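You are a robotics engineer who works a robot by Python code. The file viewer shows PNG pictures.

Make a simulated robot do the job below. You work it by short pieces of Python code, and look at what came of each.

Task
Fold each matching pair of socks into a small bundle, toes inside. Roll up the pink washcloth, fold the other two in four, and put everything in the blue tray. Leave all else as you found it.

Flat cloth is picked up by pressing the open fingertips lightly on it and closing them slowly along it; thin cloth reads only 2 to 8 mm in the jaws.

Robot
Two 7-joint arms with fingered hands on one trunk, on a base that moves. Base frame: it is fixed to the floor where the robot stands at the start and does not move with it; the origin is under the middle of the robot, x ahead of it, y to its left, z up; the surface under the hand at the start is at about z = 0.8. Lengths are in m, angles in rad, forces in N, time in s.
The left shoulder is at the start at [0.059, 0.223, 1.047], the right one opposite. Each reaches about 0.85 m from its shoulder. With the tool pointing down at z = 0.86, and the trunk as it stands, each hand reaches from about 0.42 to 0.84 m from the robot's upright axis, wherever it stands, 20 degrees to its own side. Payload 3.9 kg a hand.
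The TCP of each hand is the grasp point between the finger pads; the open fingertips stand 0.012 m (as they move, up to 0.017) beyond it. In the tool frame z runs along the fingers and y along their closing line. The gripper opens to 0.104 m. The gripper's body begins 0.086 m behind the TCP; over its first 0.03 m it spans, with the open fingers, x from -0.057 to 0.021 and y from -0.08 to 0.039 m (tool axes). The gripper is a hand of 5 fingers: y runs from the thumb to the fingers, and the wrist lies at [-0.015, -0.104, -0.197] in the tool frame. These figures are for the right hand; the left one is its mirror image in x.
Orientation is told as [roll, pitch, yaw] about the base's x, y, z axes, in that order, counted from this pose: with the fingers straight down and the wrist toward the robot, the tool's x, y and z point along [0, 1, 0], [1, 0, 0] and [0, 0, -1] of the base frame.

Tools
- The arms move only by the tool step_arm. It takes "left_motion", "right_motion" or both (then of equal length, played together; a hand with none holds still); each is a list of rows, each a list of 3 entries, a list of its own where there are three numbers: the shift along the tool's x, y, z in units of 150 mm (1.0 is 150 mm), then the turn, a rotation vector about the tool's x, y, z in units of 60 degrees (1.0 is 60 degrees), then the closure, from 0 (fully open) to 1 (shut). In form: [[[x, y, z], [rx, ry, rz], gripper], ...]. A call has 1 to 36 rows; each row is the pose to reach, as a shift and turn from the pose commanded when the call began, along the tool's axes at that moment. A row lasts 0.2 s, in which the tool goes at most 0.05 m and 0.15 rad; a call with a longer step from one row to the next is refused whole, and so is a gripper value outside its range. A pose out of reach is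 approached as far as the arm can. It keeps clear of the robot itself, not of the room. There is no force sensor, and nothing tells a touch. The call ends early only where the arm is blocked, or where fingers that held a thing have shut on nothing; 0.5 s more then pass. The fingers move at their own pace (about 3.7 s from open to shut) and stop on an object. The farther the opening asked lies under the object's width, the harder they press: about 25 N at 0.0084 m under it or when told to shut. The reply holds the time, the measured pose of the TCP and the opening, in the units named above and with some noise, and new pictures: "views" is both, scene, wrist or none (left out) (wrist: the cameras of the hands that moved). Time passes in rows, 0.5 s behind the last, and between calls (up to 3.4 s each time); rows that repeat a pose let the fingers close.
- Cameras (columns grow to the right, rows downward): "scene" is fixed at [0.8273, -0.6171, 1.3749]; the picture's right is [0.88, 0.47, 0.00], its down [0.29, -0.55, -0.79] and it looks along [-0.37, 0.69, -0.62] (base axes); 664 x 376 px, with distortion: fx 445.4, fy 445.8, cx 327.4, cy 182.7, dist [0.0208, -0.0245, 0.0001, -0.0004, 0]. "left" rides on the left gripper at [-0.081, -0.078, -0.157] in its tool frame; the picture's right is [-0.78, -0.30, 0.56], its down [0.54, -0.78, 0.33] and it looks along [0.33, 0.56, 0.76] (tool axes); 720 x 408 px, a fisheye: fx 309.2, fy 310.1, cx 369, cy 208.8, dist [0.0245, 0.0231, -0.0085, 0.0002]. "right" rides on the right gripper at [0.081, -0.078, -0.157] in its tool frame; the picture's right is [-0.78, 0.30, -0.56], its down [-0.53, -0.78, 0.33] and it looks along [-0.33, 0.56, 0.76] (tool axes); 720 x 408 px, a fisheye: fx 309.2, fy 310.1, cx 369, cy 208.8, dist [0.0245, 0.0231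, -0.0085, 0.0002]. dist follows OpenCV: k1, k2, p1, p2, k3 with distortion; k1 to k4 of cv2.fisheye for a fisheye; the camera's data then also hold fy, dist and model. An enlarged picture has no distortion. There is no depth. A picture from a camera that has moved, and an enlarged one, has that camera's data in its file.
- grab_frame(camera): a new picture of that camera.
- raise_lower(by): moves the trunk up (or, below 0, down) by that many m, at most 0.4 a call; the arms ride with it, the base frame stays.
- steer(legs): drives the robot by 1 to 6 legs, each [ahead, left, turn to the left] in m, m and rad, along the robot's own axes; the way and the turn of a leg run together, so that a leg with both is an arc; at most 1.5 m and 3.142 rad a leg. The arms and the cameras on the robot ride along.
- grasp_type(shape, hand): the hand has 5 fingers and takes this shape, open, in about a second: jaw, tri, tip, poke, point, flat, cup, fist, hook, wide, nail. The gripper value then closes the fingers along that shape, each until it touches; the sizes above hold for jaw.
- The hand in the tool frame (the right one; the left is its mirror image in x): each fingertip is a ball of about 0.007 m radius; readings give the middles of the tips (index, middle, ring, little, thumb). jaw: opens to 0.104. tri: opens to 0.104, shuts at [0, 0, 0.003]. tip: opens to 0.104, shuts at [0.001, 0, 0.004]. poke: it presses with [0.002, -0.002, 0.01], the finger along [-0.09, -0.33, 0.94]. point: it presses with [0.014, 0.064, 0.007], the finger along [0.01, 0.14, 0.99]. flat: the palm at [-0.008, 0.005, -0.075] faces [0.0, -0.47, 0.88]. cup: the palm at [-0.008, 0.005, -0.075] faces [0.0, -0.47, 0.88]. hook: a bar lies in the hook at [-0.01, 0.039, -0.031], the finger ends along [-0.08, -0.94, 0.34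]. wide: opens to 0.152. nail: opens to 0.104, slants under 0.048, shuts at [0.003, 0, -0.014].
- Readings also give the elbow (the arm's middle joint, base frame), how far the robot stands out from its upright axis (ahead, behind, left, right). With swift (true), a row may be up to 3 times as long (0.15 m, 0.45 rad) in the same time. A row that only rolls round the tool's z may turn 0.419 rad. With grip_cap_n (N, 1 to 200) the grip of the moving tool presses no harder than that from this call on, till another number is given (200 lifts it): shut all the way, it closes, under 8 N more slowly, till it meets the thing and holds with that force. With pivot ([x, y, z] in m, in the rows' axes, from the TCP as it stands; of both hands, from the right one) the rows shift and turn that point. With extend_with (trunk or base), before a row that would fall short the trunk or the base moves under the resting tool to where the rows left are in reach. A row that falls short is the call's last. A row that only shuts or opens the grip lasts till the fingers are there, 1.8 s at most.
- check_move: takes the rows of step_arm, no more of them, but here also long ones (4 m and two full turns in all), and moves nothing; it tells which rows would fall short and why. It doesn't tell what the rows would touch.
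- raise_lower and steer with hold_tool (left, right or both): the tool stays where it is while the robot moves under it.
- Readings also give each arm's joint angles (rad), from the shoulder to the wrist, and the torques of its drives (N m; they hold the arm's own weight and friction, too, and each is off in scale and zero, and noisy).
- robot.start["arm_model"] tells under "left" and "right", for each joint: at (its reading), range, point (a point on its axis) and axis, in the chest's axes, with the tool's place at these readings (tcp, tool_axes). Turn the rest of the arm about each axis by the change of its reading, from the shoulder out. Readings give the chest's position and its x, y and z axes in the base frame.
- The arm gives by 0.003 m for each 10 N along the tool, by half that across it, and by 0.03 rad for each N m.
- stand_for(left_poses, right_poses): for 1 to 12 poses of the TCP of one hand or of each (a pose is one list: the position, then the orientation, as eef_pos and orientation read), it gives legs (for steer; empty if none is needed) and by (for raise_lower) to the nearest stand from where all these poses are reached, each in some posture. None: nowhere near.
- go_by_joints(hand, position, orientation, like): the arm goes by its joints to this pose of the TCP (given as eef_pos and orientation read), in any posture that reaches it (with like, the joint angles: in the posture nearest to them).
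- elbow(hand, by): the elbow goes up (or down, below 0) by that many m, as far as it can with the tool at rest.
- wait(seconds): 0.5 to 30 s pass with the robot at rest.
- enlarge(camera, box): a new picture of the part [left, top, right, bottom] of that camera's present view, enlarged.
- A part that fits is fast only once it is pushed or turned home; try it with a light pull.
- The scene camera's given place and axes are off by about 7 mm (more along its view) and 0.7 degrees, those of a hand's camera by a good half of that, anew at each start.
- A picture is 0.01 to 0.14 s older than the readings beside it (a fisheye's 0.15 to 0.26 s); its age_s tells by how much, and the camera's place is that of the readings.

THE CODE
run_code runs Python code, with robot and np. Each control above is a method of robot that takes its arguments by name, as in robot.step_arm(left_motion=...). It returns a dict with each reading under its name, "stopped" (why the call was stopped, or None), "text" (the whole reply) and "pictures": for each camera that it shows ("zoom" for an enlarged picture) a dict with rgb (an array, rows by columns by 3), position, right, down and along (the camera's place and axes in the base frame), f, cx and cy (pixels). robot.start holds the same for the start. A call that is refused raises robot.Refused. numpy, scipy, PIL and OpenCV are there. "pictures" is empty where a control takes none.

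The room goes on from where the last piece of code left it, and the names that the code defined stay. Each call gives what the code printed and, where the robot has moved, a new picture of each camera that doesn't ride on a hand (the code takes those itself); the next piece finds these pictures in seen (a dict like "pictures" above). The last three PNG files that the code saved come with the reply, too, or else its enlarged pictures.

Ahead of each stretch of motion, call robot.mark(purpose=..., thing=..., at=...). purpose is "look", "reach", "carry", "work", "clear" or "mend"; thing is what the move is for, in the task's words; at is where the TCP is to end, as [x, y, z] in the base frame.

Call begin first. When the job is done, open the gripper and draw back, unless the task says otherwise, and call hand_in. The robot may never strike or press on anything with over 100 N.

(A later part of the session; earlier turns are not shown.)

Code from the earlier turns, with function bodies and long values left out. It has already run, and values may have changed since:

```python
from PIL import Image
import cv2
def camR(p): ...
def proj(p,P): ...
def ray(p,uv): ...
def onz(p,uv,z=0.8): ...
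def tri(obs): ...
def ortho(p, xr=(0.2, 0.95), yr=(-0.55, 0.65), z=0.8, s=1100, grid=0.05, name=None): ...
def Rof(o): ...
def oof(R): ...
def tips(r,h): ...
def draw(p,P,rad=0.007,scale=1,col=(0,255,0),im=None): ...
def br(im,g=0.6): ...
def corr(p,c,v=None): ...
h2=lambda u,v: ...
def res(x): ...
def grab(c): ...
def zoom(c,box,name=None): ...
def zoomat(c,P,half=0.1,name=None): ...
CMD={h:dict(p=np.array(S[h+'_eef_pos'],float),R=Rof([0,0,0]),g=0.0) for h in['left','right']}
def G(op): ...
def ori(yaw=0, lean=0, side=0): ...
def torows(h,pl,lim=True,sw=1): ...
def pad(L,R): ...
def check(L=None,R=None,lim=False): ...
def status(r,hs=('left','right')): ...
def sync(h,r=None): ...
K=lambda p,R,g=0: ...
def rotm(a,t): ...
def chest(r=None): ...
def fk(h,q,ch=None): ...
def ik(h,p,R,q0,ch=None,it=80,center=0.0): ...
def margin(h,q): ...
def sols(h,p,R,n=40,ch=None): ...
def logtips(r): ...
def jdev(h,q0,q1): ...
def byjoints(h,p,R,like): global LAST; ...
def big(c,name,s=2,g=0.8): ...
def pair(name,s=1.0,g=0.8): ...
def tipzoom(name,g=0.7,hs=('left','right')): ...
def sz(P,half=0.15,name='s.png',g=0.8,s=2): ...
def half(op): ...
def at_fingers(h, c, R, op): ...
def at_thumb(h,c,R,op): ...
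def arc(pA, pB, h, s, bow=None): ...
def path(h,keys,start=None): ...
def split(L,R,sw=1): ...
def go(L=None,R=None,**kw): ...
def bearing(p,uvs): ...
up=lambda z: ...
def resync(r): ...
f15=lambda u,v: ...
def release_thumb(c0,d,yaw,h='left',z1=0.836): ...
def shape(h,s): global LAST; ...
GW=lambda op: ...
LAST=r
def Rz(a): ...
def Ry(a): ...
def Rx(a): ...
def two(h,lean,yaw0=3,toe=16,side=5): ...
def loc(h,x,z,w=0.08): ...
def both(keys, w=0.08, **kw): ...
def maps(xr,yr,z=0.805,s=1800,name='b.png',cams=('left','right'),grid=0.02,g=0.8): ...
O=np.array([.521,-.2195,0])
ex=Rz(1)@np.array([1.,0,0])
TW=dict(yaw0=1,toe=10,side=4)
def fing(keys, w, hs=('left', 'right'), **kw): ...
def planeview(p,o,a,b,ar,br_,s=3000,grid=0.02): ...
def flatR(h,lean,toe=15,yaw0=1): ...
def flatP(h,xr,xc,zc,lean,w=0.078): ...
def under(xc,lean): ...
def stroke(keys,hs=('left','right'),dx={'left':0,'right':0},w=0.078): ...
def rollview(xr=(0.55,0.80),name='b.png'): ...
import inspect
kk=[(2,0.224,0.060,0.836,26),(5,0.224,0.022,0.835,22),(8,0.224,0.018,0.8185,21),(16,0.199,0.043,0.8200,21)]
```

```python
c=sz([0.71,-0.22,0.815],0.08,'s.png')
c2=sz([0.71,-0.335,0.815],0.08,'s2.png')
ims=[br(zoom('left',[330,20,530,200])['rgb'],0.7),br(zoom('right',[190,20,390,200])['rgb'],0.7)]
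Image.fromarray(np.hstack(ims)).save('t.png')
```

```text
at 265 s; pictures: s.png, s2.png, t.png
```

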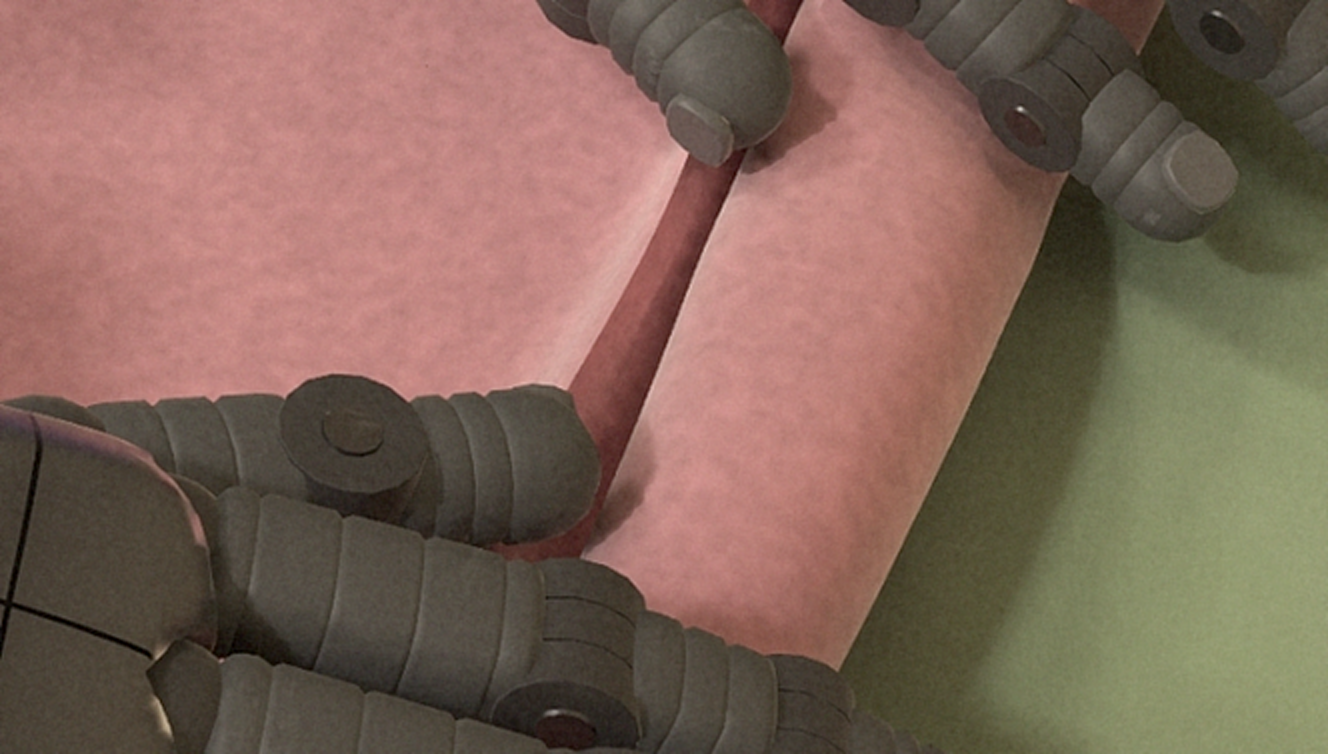

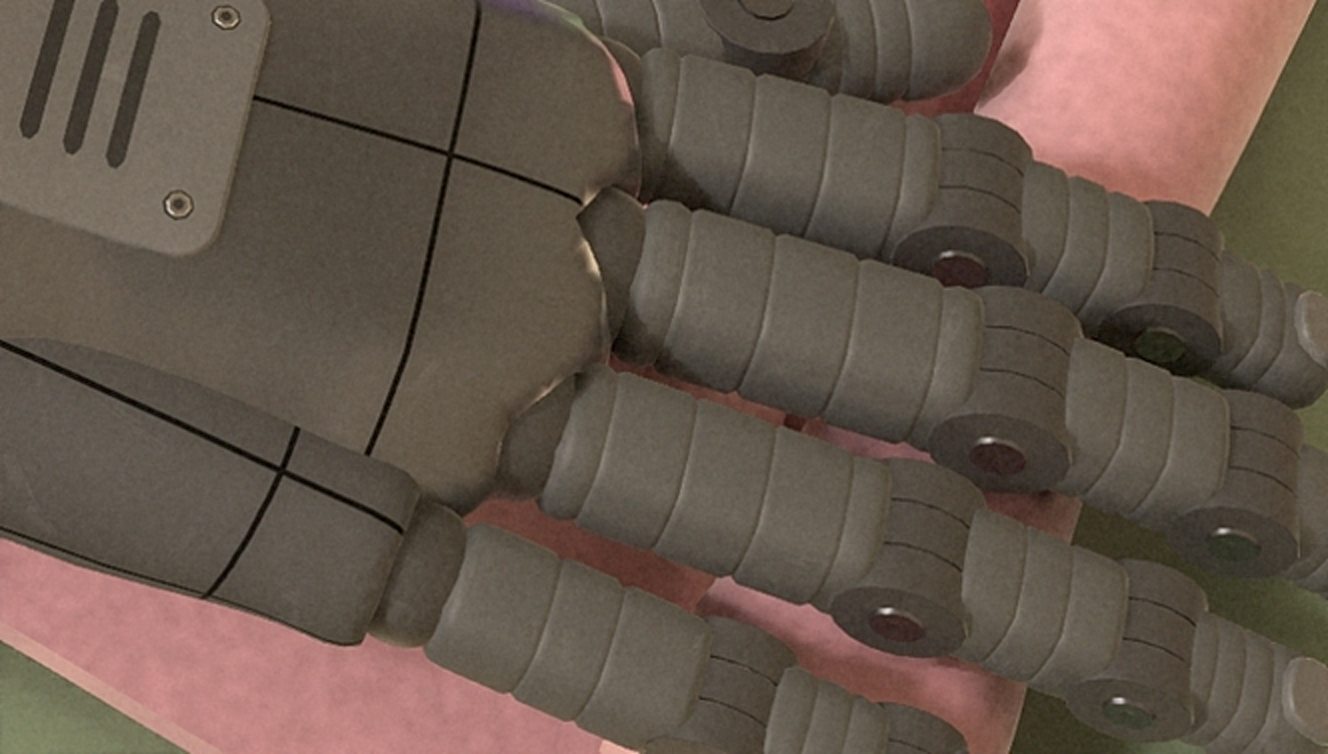

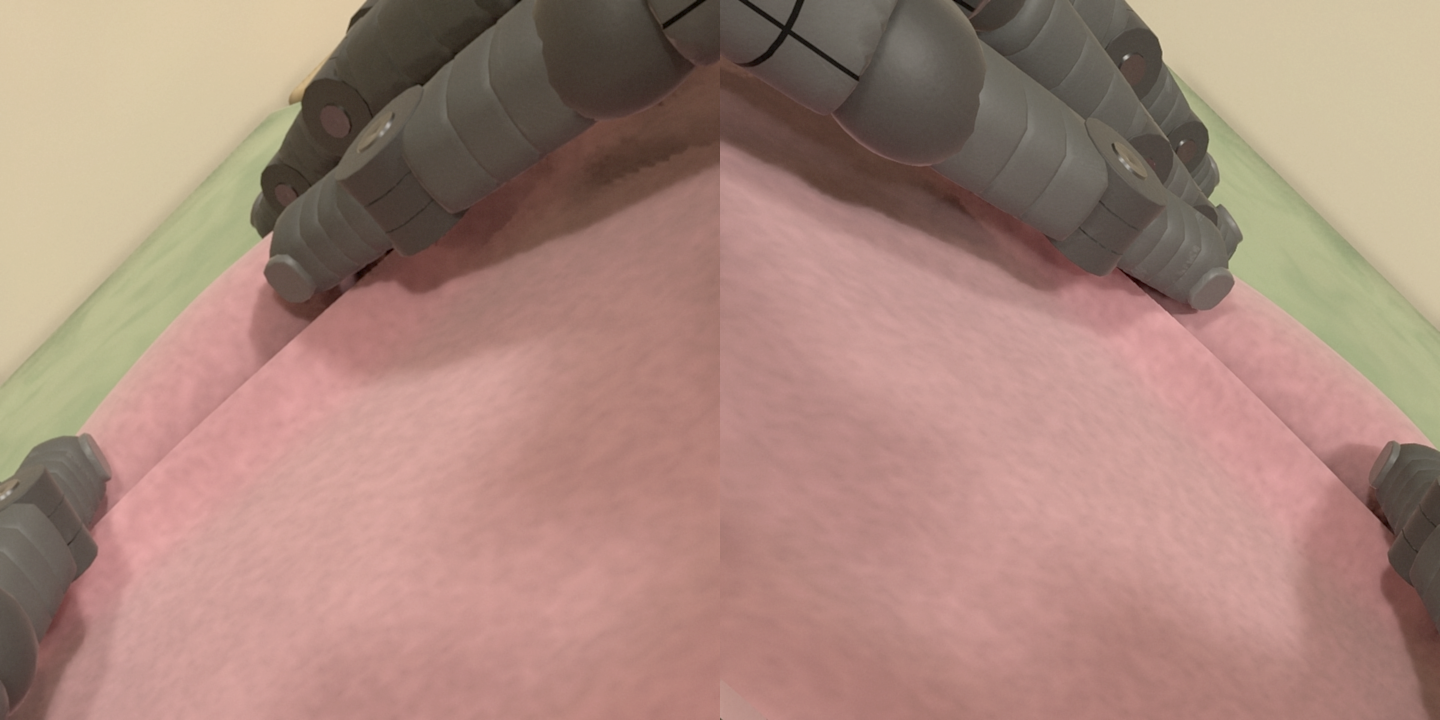

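```python
robot.mark(purpose='reach',thing='pink washcloth',at=[0.61,-0.22,0.87])
W=0.088
ks={}
for h in ('left','right'):
    p0=CMD[h]['p']
    ks[h]=path(h,[(2,p0+up(0.022)+0.004*ex,flatR(h,21),None),(8,loc(h,0.09,0.875,W),two(h,4,**TW),None)])
r=go(L=ks['left'],R=ks['right'])
shape('left','jaw'); shape('right','jaw')
c=sz([0.68,-0.22,0.81],0.2)
big('scene','a.png')
```

```text
left [ 0.6083 -0.1292  0.8742] err mm [-1.2  0.7 -0.8] rot [-0.002 -0.001  0.002] open 0.0 q [ 1.74  0.71 -1.5   1.96  0.98 -1.24  1.14] tq [13.48, 0.6, 7.39, -0.32, -0.6, 0.42, -0.03]
right [ 0.6122 -0.3057  0.875 ] err mm [-0.3  0.2  0. ] rot [-0.004  0.     0.001] open 0.0959 q [ 1.66  0.68 -1.4   2.    0.91 -1.39  1.22] tq [15.53, -0.12, 7.5, 0.32, -0.67, 0.32, -0.07]
t 267.1 stopped None chest [0.0918, -0.2516, 1.0507]
jaw 0.1 [[-0.0055, 0.0588, 0.0024], [0.0104, 0.0602, 0.0036], [0.0283, 0.0627, 0.0001], [0.0448, 0.0593, -0.0215], [-0.0071, -0.0535, 0.0041]]
jaw 0.1 [[0.0058, 0.058, 0.0033], [-0.0116, 0.0611, 0.0033], [-0.0276, 0.0678, -0.0019], [-0.0445, 0.0591, -0.0214], [0.0069, -0.0538, 0.0029]]
at 269 s; pictures: scene, s.png, a.png
```

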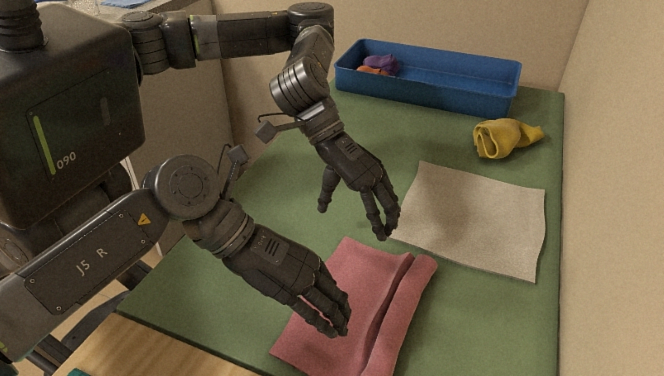

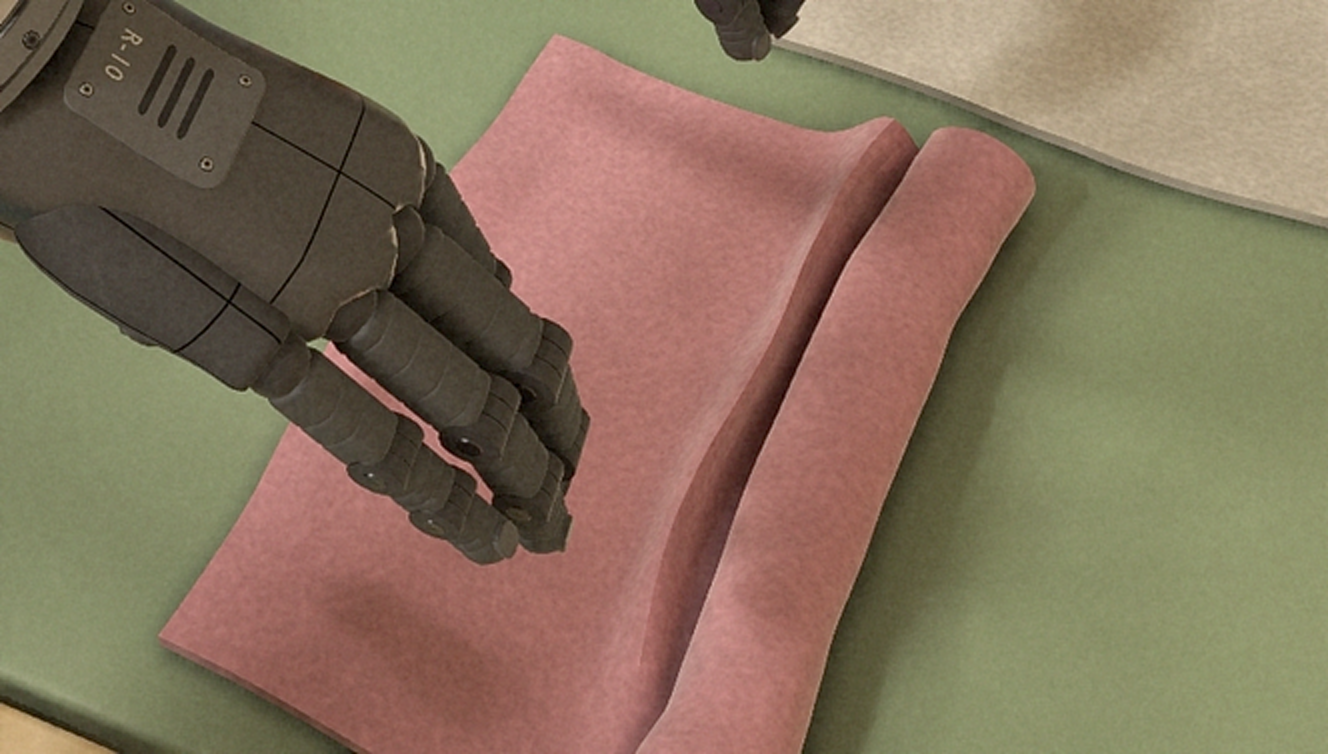

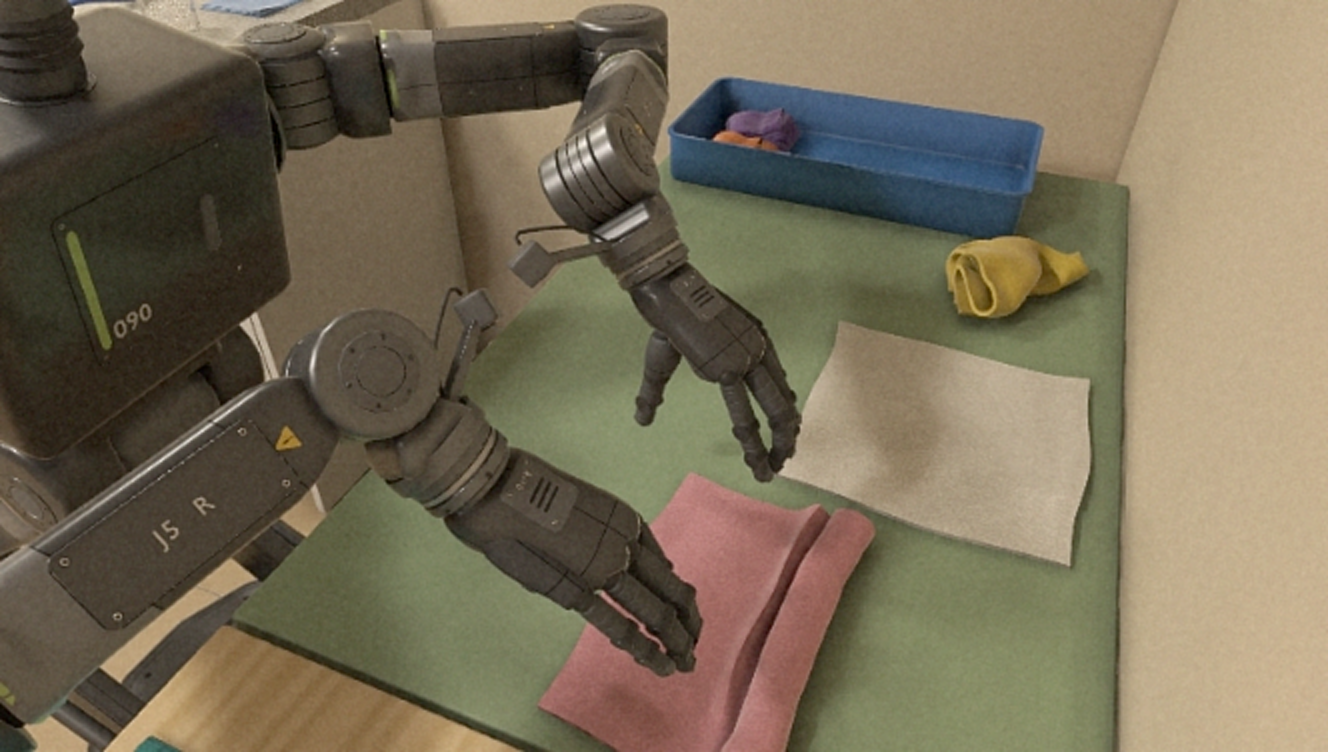

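```python
maps((0.54,0.80),(-0.38,-0.06),z=0.805,s=2300,name='b.png')
a,b=pair('p.png',1.25)
maps((0.64,0.80),(-0.38,-0.06),z=0.82,s=2300,name='c.png',cams=('left','right'))
```

```text
at 269 s; pictures: b.png, p.png, c.png
```

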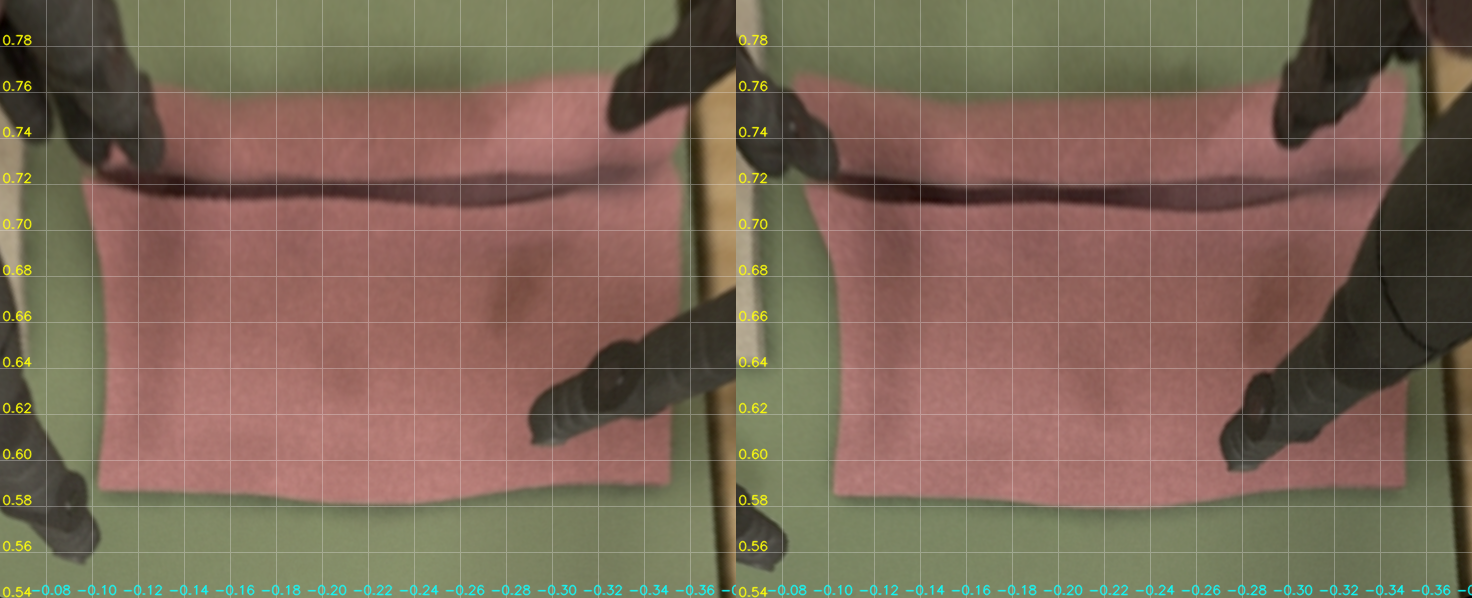

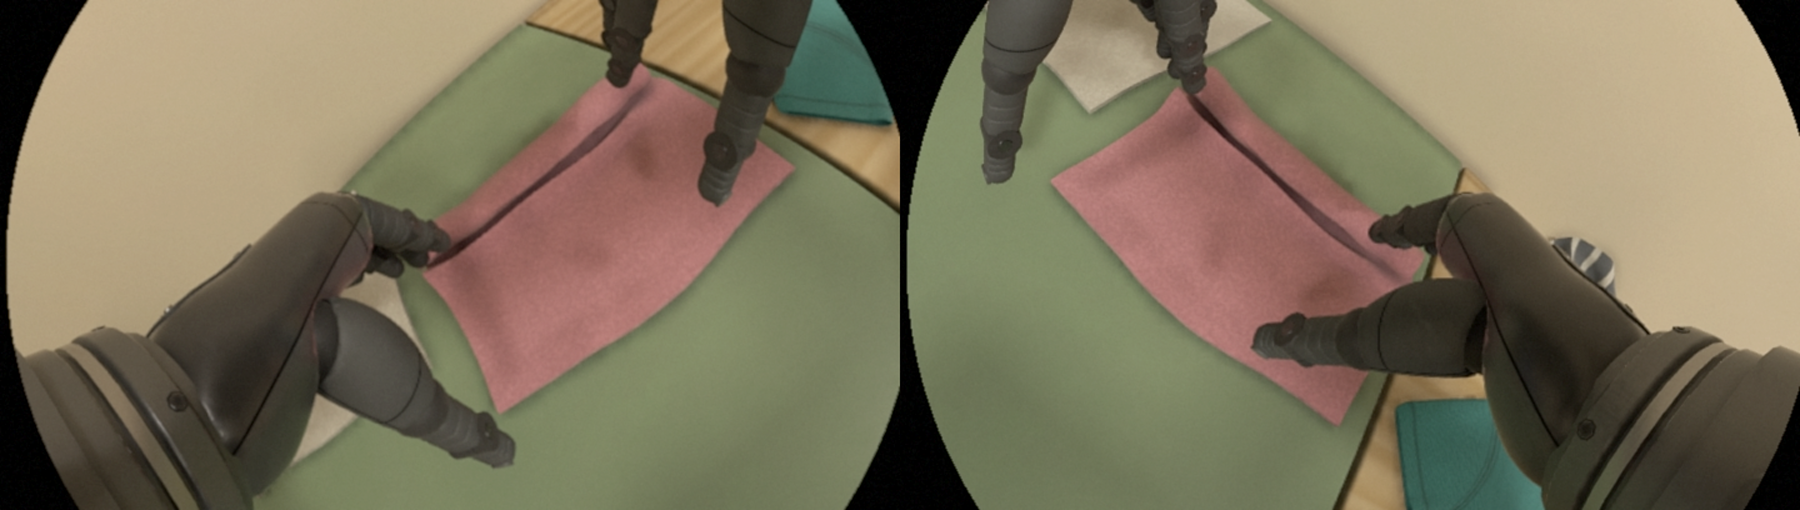

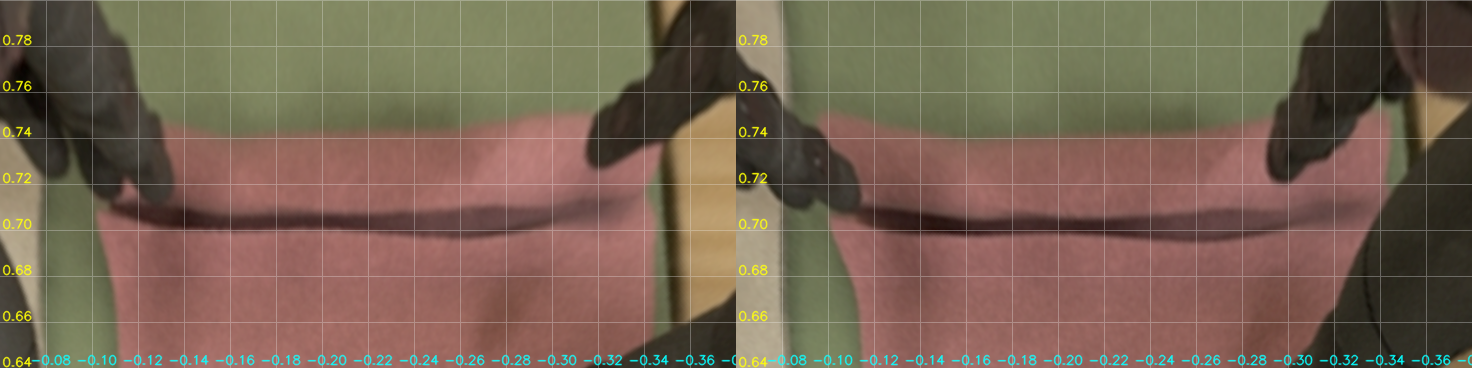

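```python
O=np.array([0.521,-0.2255,0.0]) if len(O)==3 else np.array([0.521,-0.2255])
W=0.086
robot.mark(purpose='reach',thing='pink washcloth',at=[0.617,-0.225,0.8133])
op=0.038
r=go(**both([(8,0.096,0.836,2,G(0.055)),(12,0.096,0.820,1.5,G(op)),(15,0.096,0.8133,1.5,G(op))],W,**TW))
for h in ('left','right'): print(h,np.round(tips(r,h),4))
tipzoom('t.png')
```

```text
left [ 0.6149 -0.1372  0.8143] err mm [-0.6  0.6  1. ] rot [-0.001  0.001  0.002] open 0.0393 q [ 1.63  0.66 -1.54  1.88  0.9  -1.17  1.14] tq [11.7, 1.46, 5.7, 0.11, -0.34, 0.13, -0.07]
right [ 0.6177 -0.3102  0.8148] err mm [-0.8 -0.4  1.5] rot [-0.002 -0.001  0.003] open 0.0476 q [ 1.56  0.68 -1.45  1.94  0.84 -1.29  1.21] tq [14.29, 0.76, 6.41, 0.49, -0.51, 0.11, -0.13]
t 272.4 stopped None chest [0.0907, -0.2519, 1.0518]
left [[ 0.6393 -0.1474  0.8119]
 [ 0.6421 -0.13    0.8119]
 [ 0.6448 -0.1143  0.8135]
 [ 0.6491 -0.0981  0.8235]
 [ 0.5884 -0.1337  0.811 ]]
right [[ 0.6567 -0.2967  0.812 ]
 [ 0.6456 -0.3159  0.8104]
 [ 0.6498 -0.3321  0.8137]
 [ 0.6538 -0.3475  0.824 ]
 [ 0.5907 -0.3156  0.8114]]
at 273 s; pictures: scene, t.png
```

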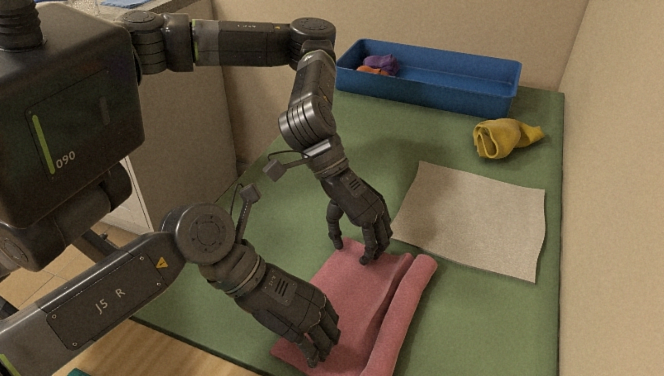

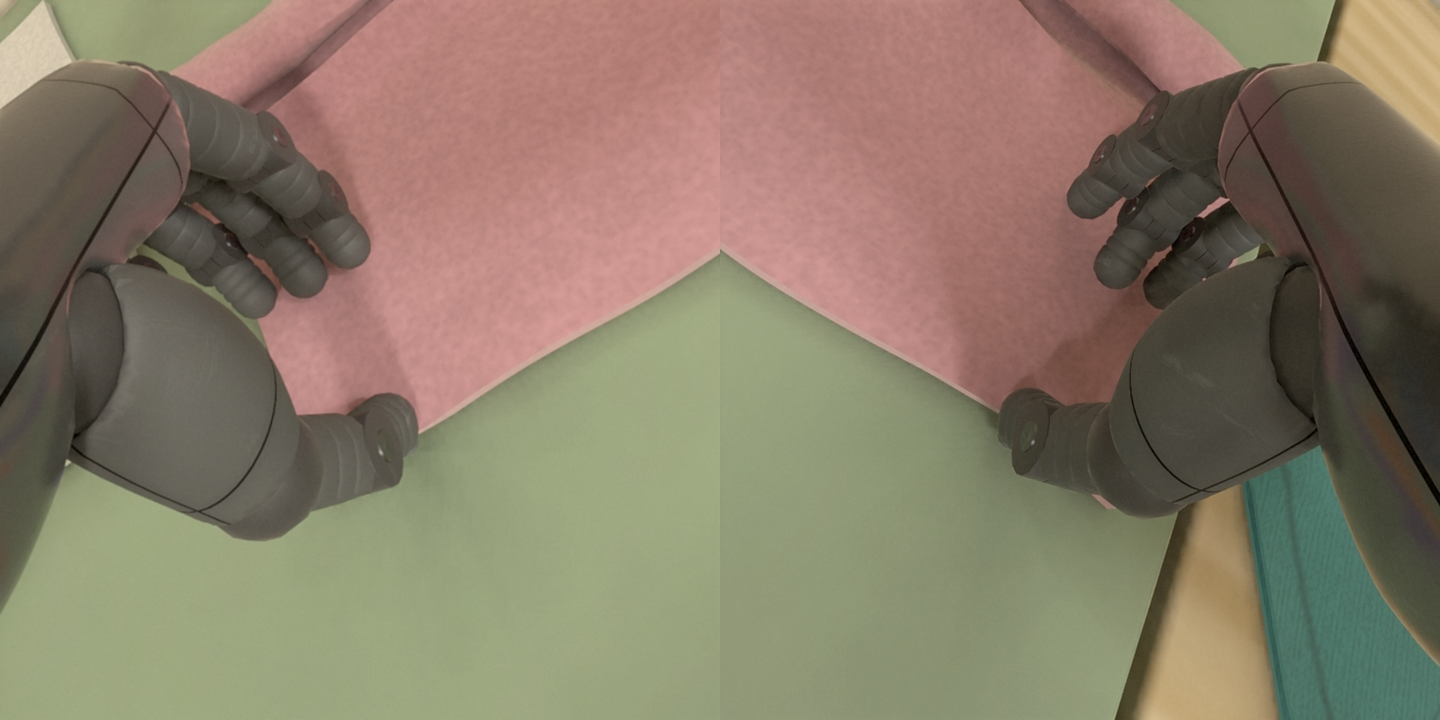

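```python
robot.mark(purpose='work',thing='pink washcloth',at=[0.56,-0.225,0.835])
r=go(**both([(11,0.096,0.8133,1.5,1.0),(13,0.096,0.8135,1.5,1.0)],W,**TW),grip_cap_n=10)
for h in ('left','right'): print(h,np.round(tips(r,h),4))
tipzoom('t.png')
```

```text
left [ 0.6149 -0.1378  0.8144] err mm [-0.6  0.   0.9] rot [-0.001 -0.     0.002] open 0.0088 q [ 1.63  0.66 -1.54  1.89  0.9  -1.17  1.14] tq [12.2, 1.68, 5.79, 0.55, -0.35, -0.09, 0.02]
right [ 0.6176 -0.3097  0.8146] err mm [-0.9  0.1  1.1] rot [-0.004 -0.003  0.003] open 0.0133 q [ 1.56  0.68 -1.45  1.94  0.83 -1.29  1.21] tq [13.76, 0.95, 5.98, 1.05, -0.35, -0.11, -0.07]
t 276.1 stopped None chest [0.0909, -0.2518, 1.0517]
left [[ 0.6251 -0.1452  0.8113]
 [ 0.628  -0.1286  0.8112]
 [ 0.6259 -0.1123  0.8136]
 [ 0.6288 -0.0965  0.8233]
 [ 0.6104 -0.139   0.8134]]
right [[ 0.6327 -0.301   0.8124]
 [ 0.6308 -0.3175  0.8106]
 [ 0.6334 -0.3342  0.8129]
 [ 0.6381 -0.3504  0.8245]
 [ 0.6143 -0.3099  0.8146]]
at 276 s; pictures: scene, t.png
```

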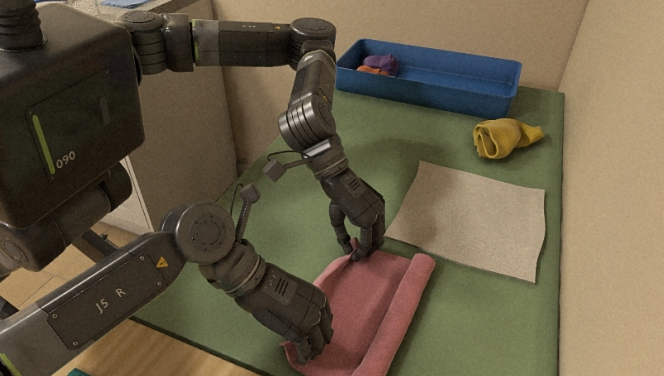

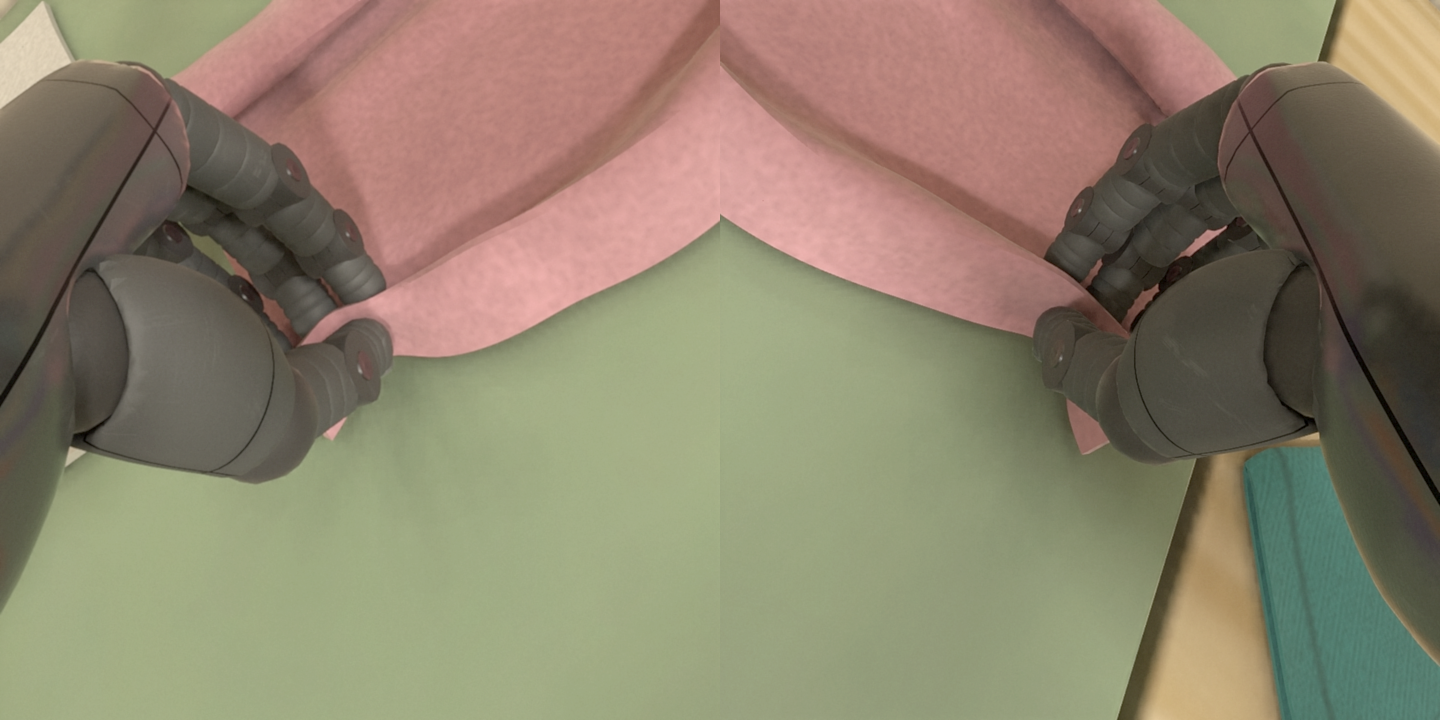

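```python
r=go(**both([(2,0.092,0.821,1.5,1.0),(9,0.040,0.838,-3,1.0)],W,**TW))
c=sz([0.64,-0.22,0.82],0.2)
maps((0.54,0.76),(-0.38,-0.06),z=0.82,s=2300,name='c.png',cams=('left','right'))
tipzoom('t.png')
```

```text
left [ 0.5589 -0.1383  0.8375] err mm [-0.6  0.5 -0.5] rot [-0.    -0.001  0.002] open 0.0075 q [ 1.68  0.71 -1.51  2.05  1.02 -1.3   1.21] tq [12.63, 0.85, 6.96, 0.49, -0.46, 0.18, 0.06]
right [ 0.5615 -0.3109  0.8377] err mm [-1.  -0.1 -0.3] rot [-0.001  0.004  0.002] open 0.0133 q [ 1.61  0.72 -1.42  2.1   0.96 -1.42  1.29] tq [14.71, 0.1, 7.33, 0.54, -0.51, 0.2, -0.08]
t 278.5 stopped None chest [0.0916, -0.2517, 1.0508]
at 278 s; pictures: scene, s.png, c.png, t.png
```

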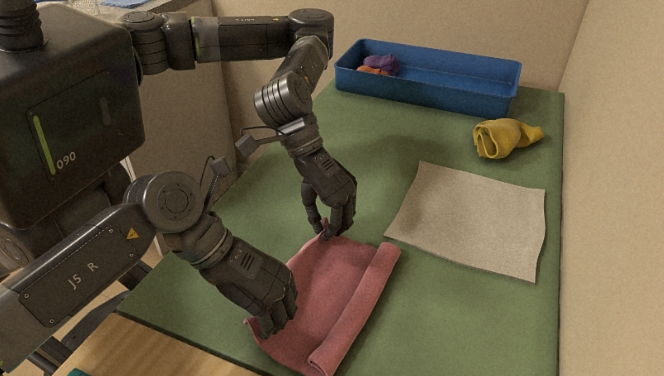

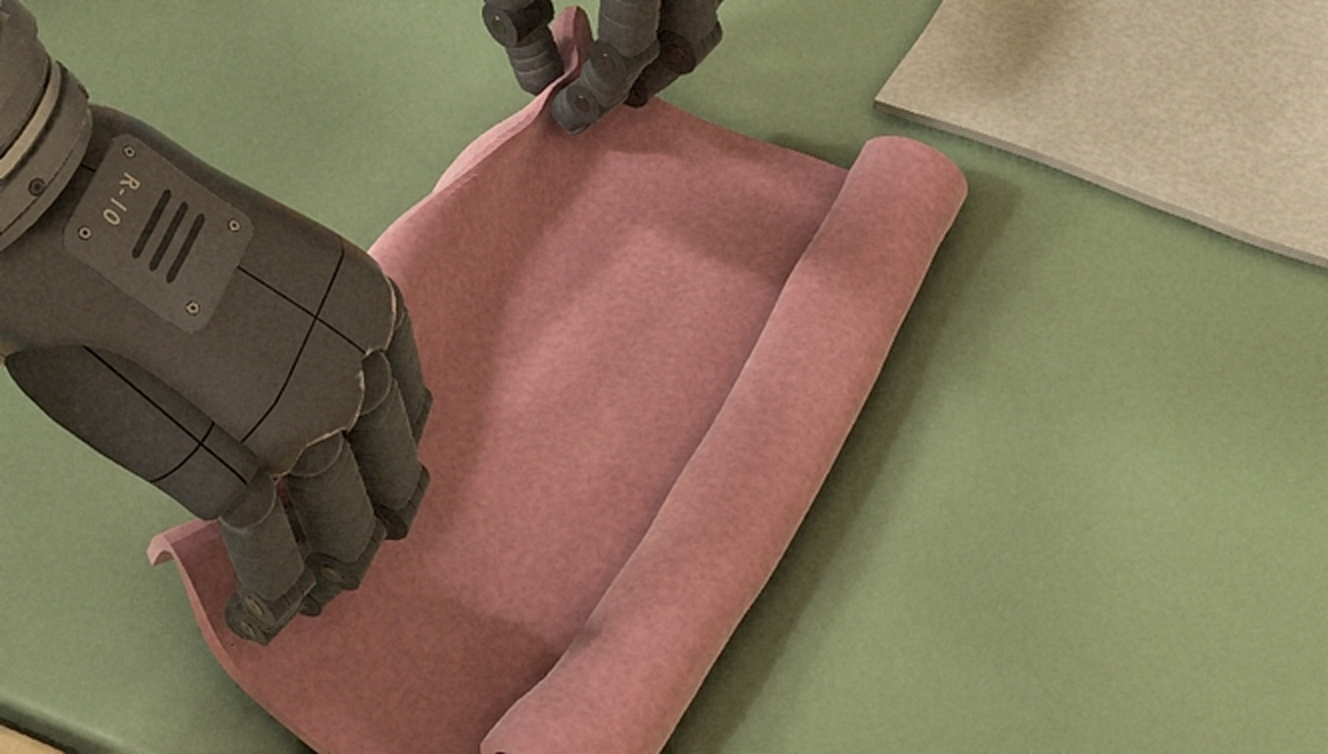

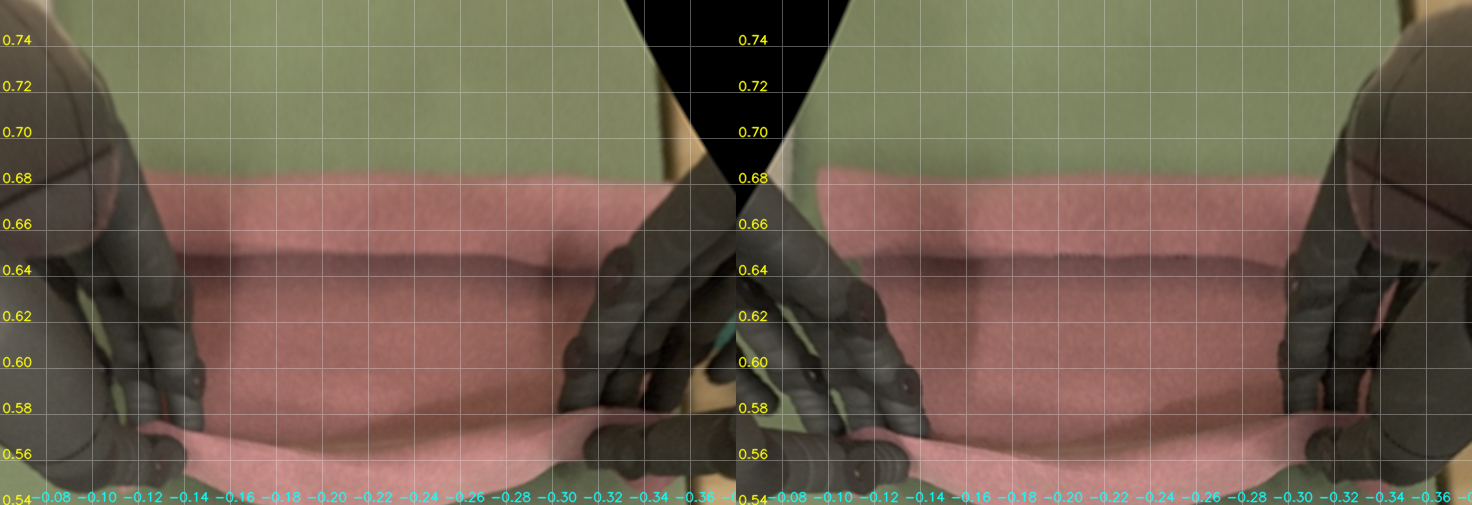

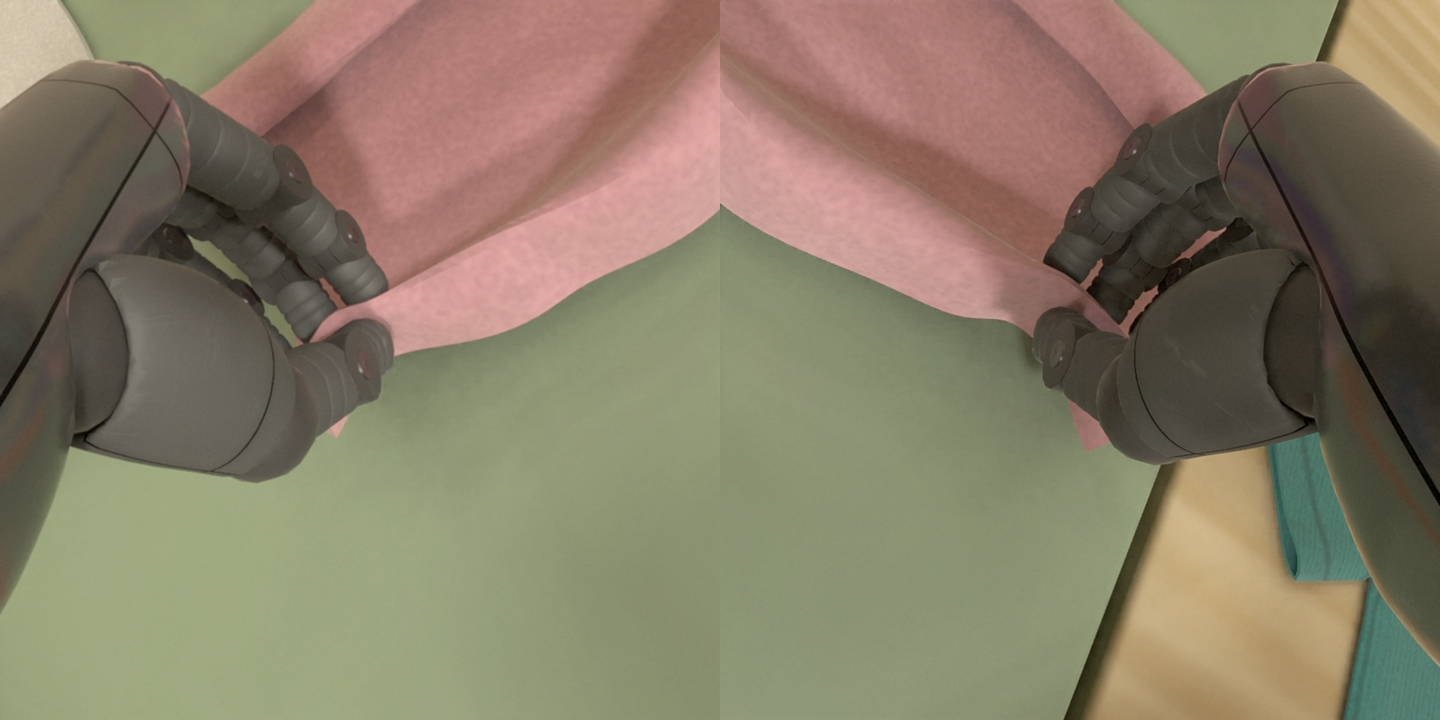

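```python
z=zoom('scene',[270,313,381,376]); Image.fromarray(cv2.resize(br(z['rgb'],0.7),None,fx=2,fy=2,interpolation=cv2.INTER_CUBIC)).save('s.png')
keys=[(4,0.062,0.868,-8,1.0),(8,0.100,0.890,-14,1.0),(11,0.135,0.893,-19,1.0),(15,0.170,0.870,-24,1.0),(19,0.190,0.832,-28,1.0)]
mm=both(keys,W,**TW)
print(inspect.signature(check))
print(check(**mm))
```

```text
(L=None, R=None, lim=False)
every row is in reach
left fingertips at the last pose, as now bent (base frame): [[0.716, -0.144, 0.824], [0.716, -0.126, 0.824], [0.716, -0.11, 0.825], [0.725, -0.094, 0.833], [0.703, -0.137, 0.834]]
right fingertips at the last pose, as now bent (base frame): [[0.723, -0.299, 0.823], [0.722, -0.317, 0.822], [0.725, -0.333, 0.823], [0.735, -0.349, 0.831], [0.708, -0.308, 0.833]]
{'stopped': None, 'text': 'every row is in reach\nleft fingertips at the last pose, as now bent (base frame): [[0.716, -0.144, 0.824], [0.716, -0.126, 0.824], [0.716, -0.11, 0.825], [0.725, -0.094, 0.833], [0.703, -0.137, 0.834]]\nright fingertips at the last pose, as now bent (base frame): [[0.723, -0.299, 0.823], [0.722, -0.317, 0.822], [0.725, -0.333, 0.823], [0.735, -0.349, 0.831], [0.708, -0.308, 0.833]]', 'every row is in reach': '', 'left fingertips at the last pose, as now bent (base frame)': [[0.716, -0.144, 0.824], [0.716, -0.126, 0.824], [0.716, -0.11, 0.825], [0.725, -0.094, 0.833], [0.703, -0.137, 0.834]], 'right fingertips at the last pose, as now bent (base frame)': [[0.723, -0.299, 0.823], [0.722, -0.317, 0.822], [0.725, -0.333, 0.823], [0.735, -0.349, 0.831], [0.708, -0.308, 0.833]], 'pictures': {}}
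at 278 s; pictures: scene, s.png
```

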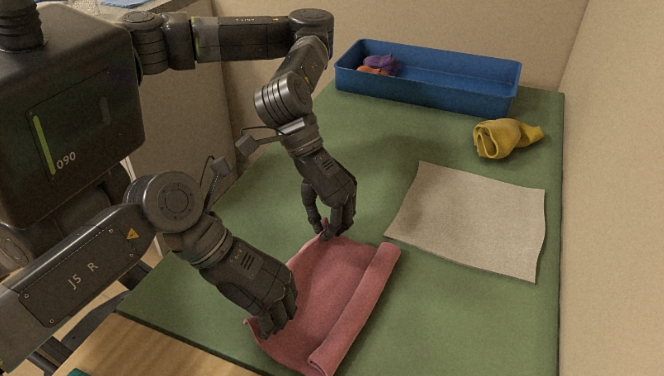

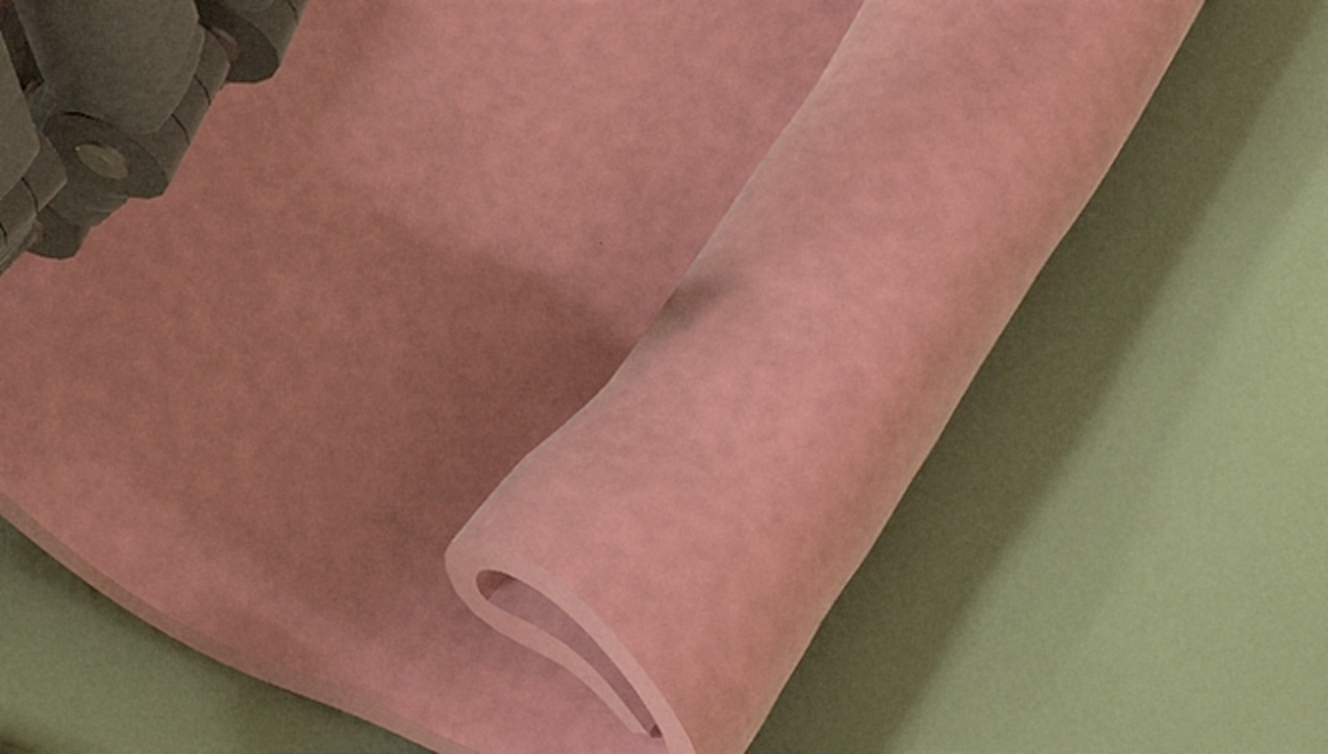

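```python
robot.mark(purpose='work',thing='pink washcloth',at=[0.70,-0.225,0.855])
keys=[(4,0.062,0.868,-8,1.0),(8,0.100,0.890,-14,1.0),(11,0.135,0.893,-19,1.0),(15,0.168,0.872,-24,1.0),(17,0.179,0.856,-26,1.0)]
r=go(**both(keys,W,**TW))
c=sz([0.67,-0.24,0.82],0.2)
z=zoom('scene',[270,313,381,376]); Image.fromarray(cv2.resize(br(z['rgb'],0.7),None,fx=1.5,fy=1.5,interpolation=cv2.INTER_CUBIC)).save('s2.png')
tipzoom('t.png')
```

```text
left [ 0.6972 -0.1365  0.8556] err mm [-1.3 -0.1 -0.4] rot [ 0.     0.001 -0.004] open 0.002 q [ 1.75  0.27 -1.44  0.93  1.52 -1.44  0.49] tq [17.54, 1.33, 5.15, 0.64, -0.08, 0.43, 0.06]
right [ 0.7009 -0.3087  0.8563] err mm [-0.6 -0.3  0.3] rot [-0.002  0.     0.003] open 0.0133 q [ 1.7   0.35 -1.34  1.04  1.42 -1.49  0.61] tq [19.71, 0.58, 5.99, 1.64, -0.1, 0.42, 0.0]
t 282.5 stopped None chest [0.0928, -0.2519, 1.051]
at 282 s; pictures: scene, s.png, s2.png, t.png
```

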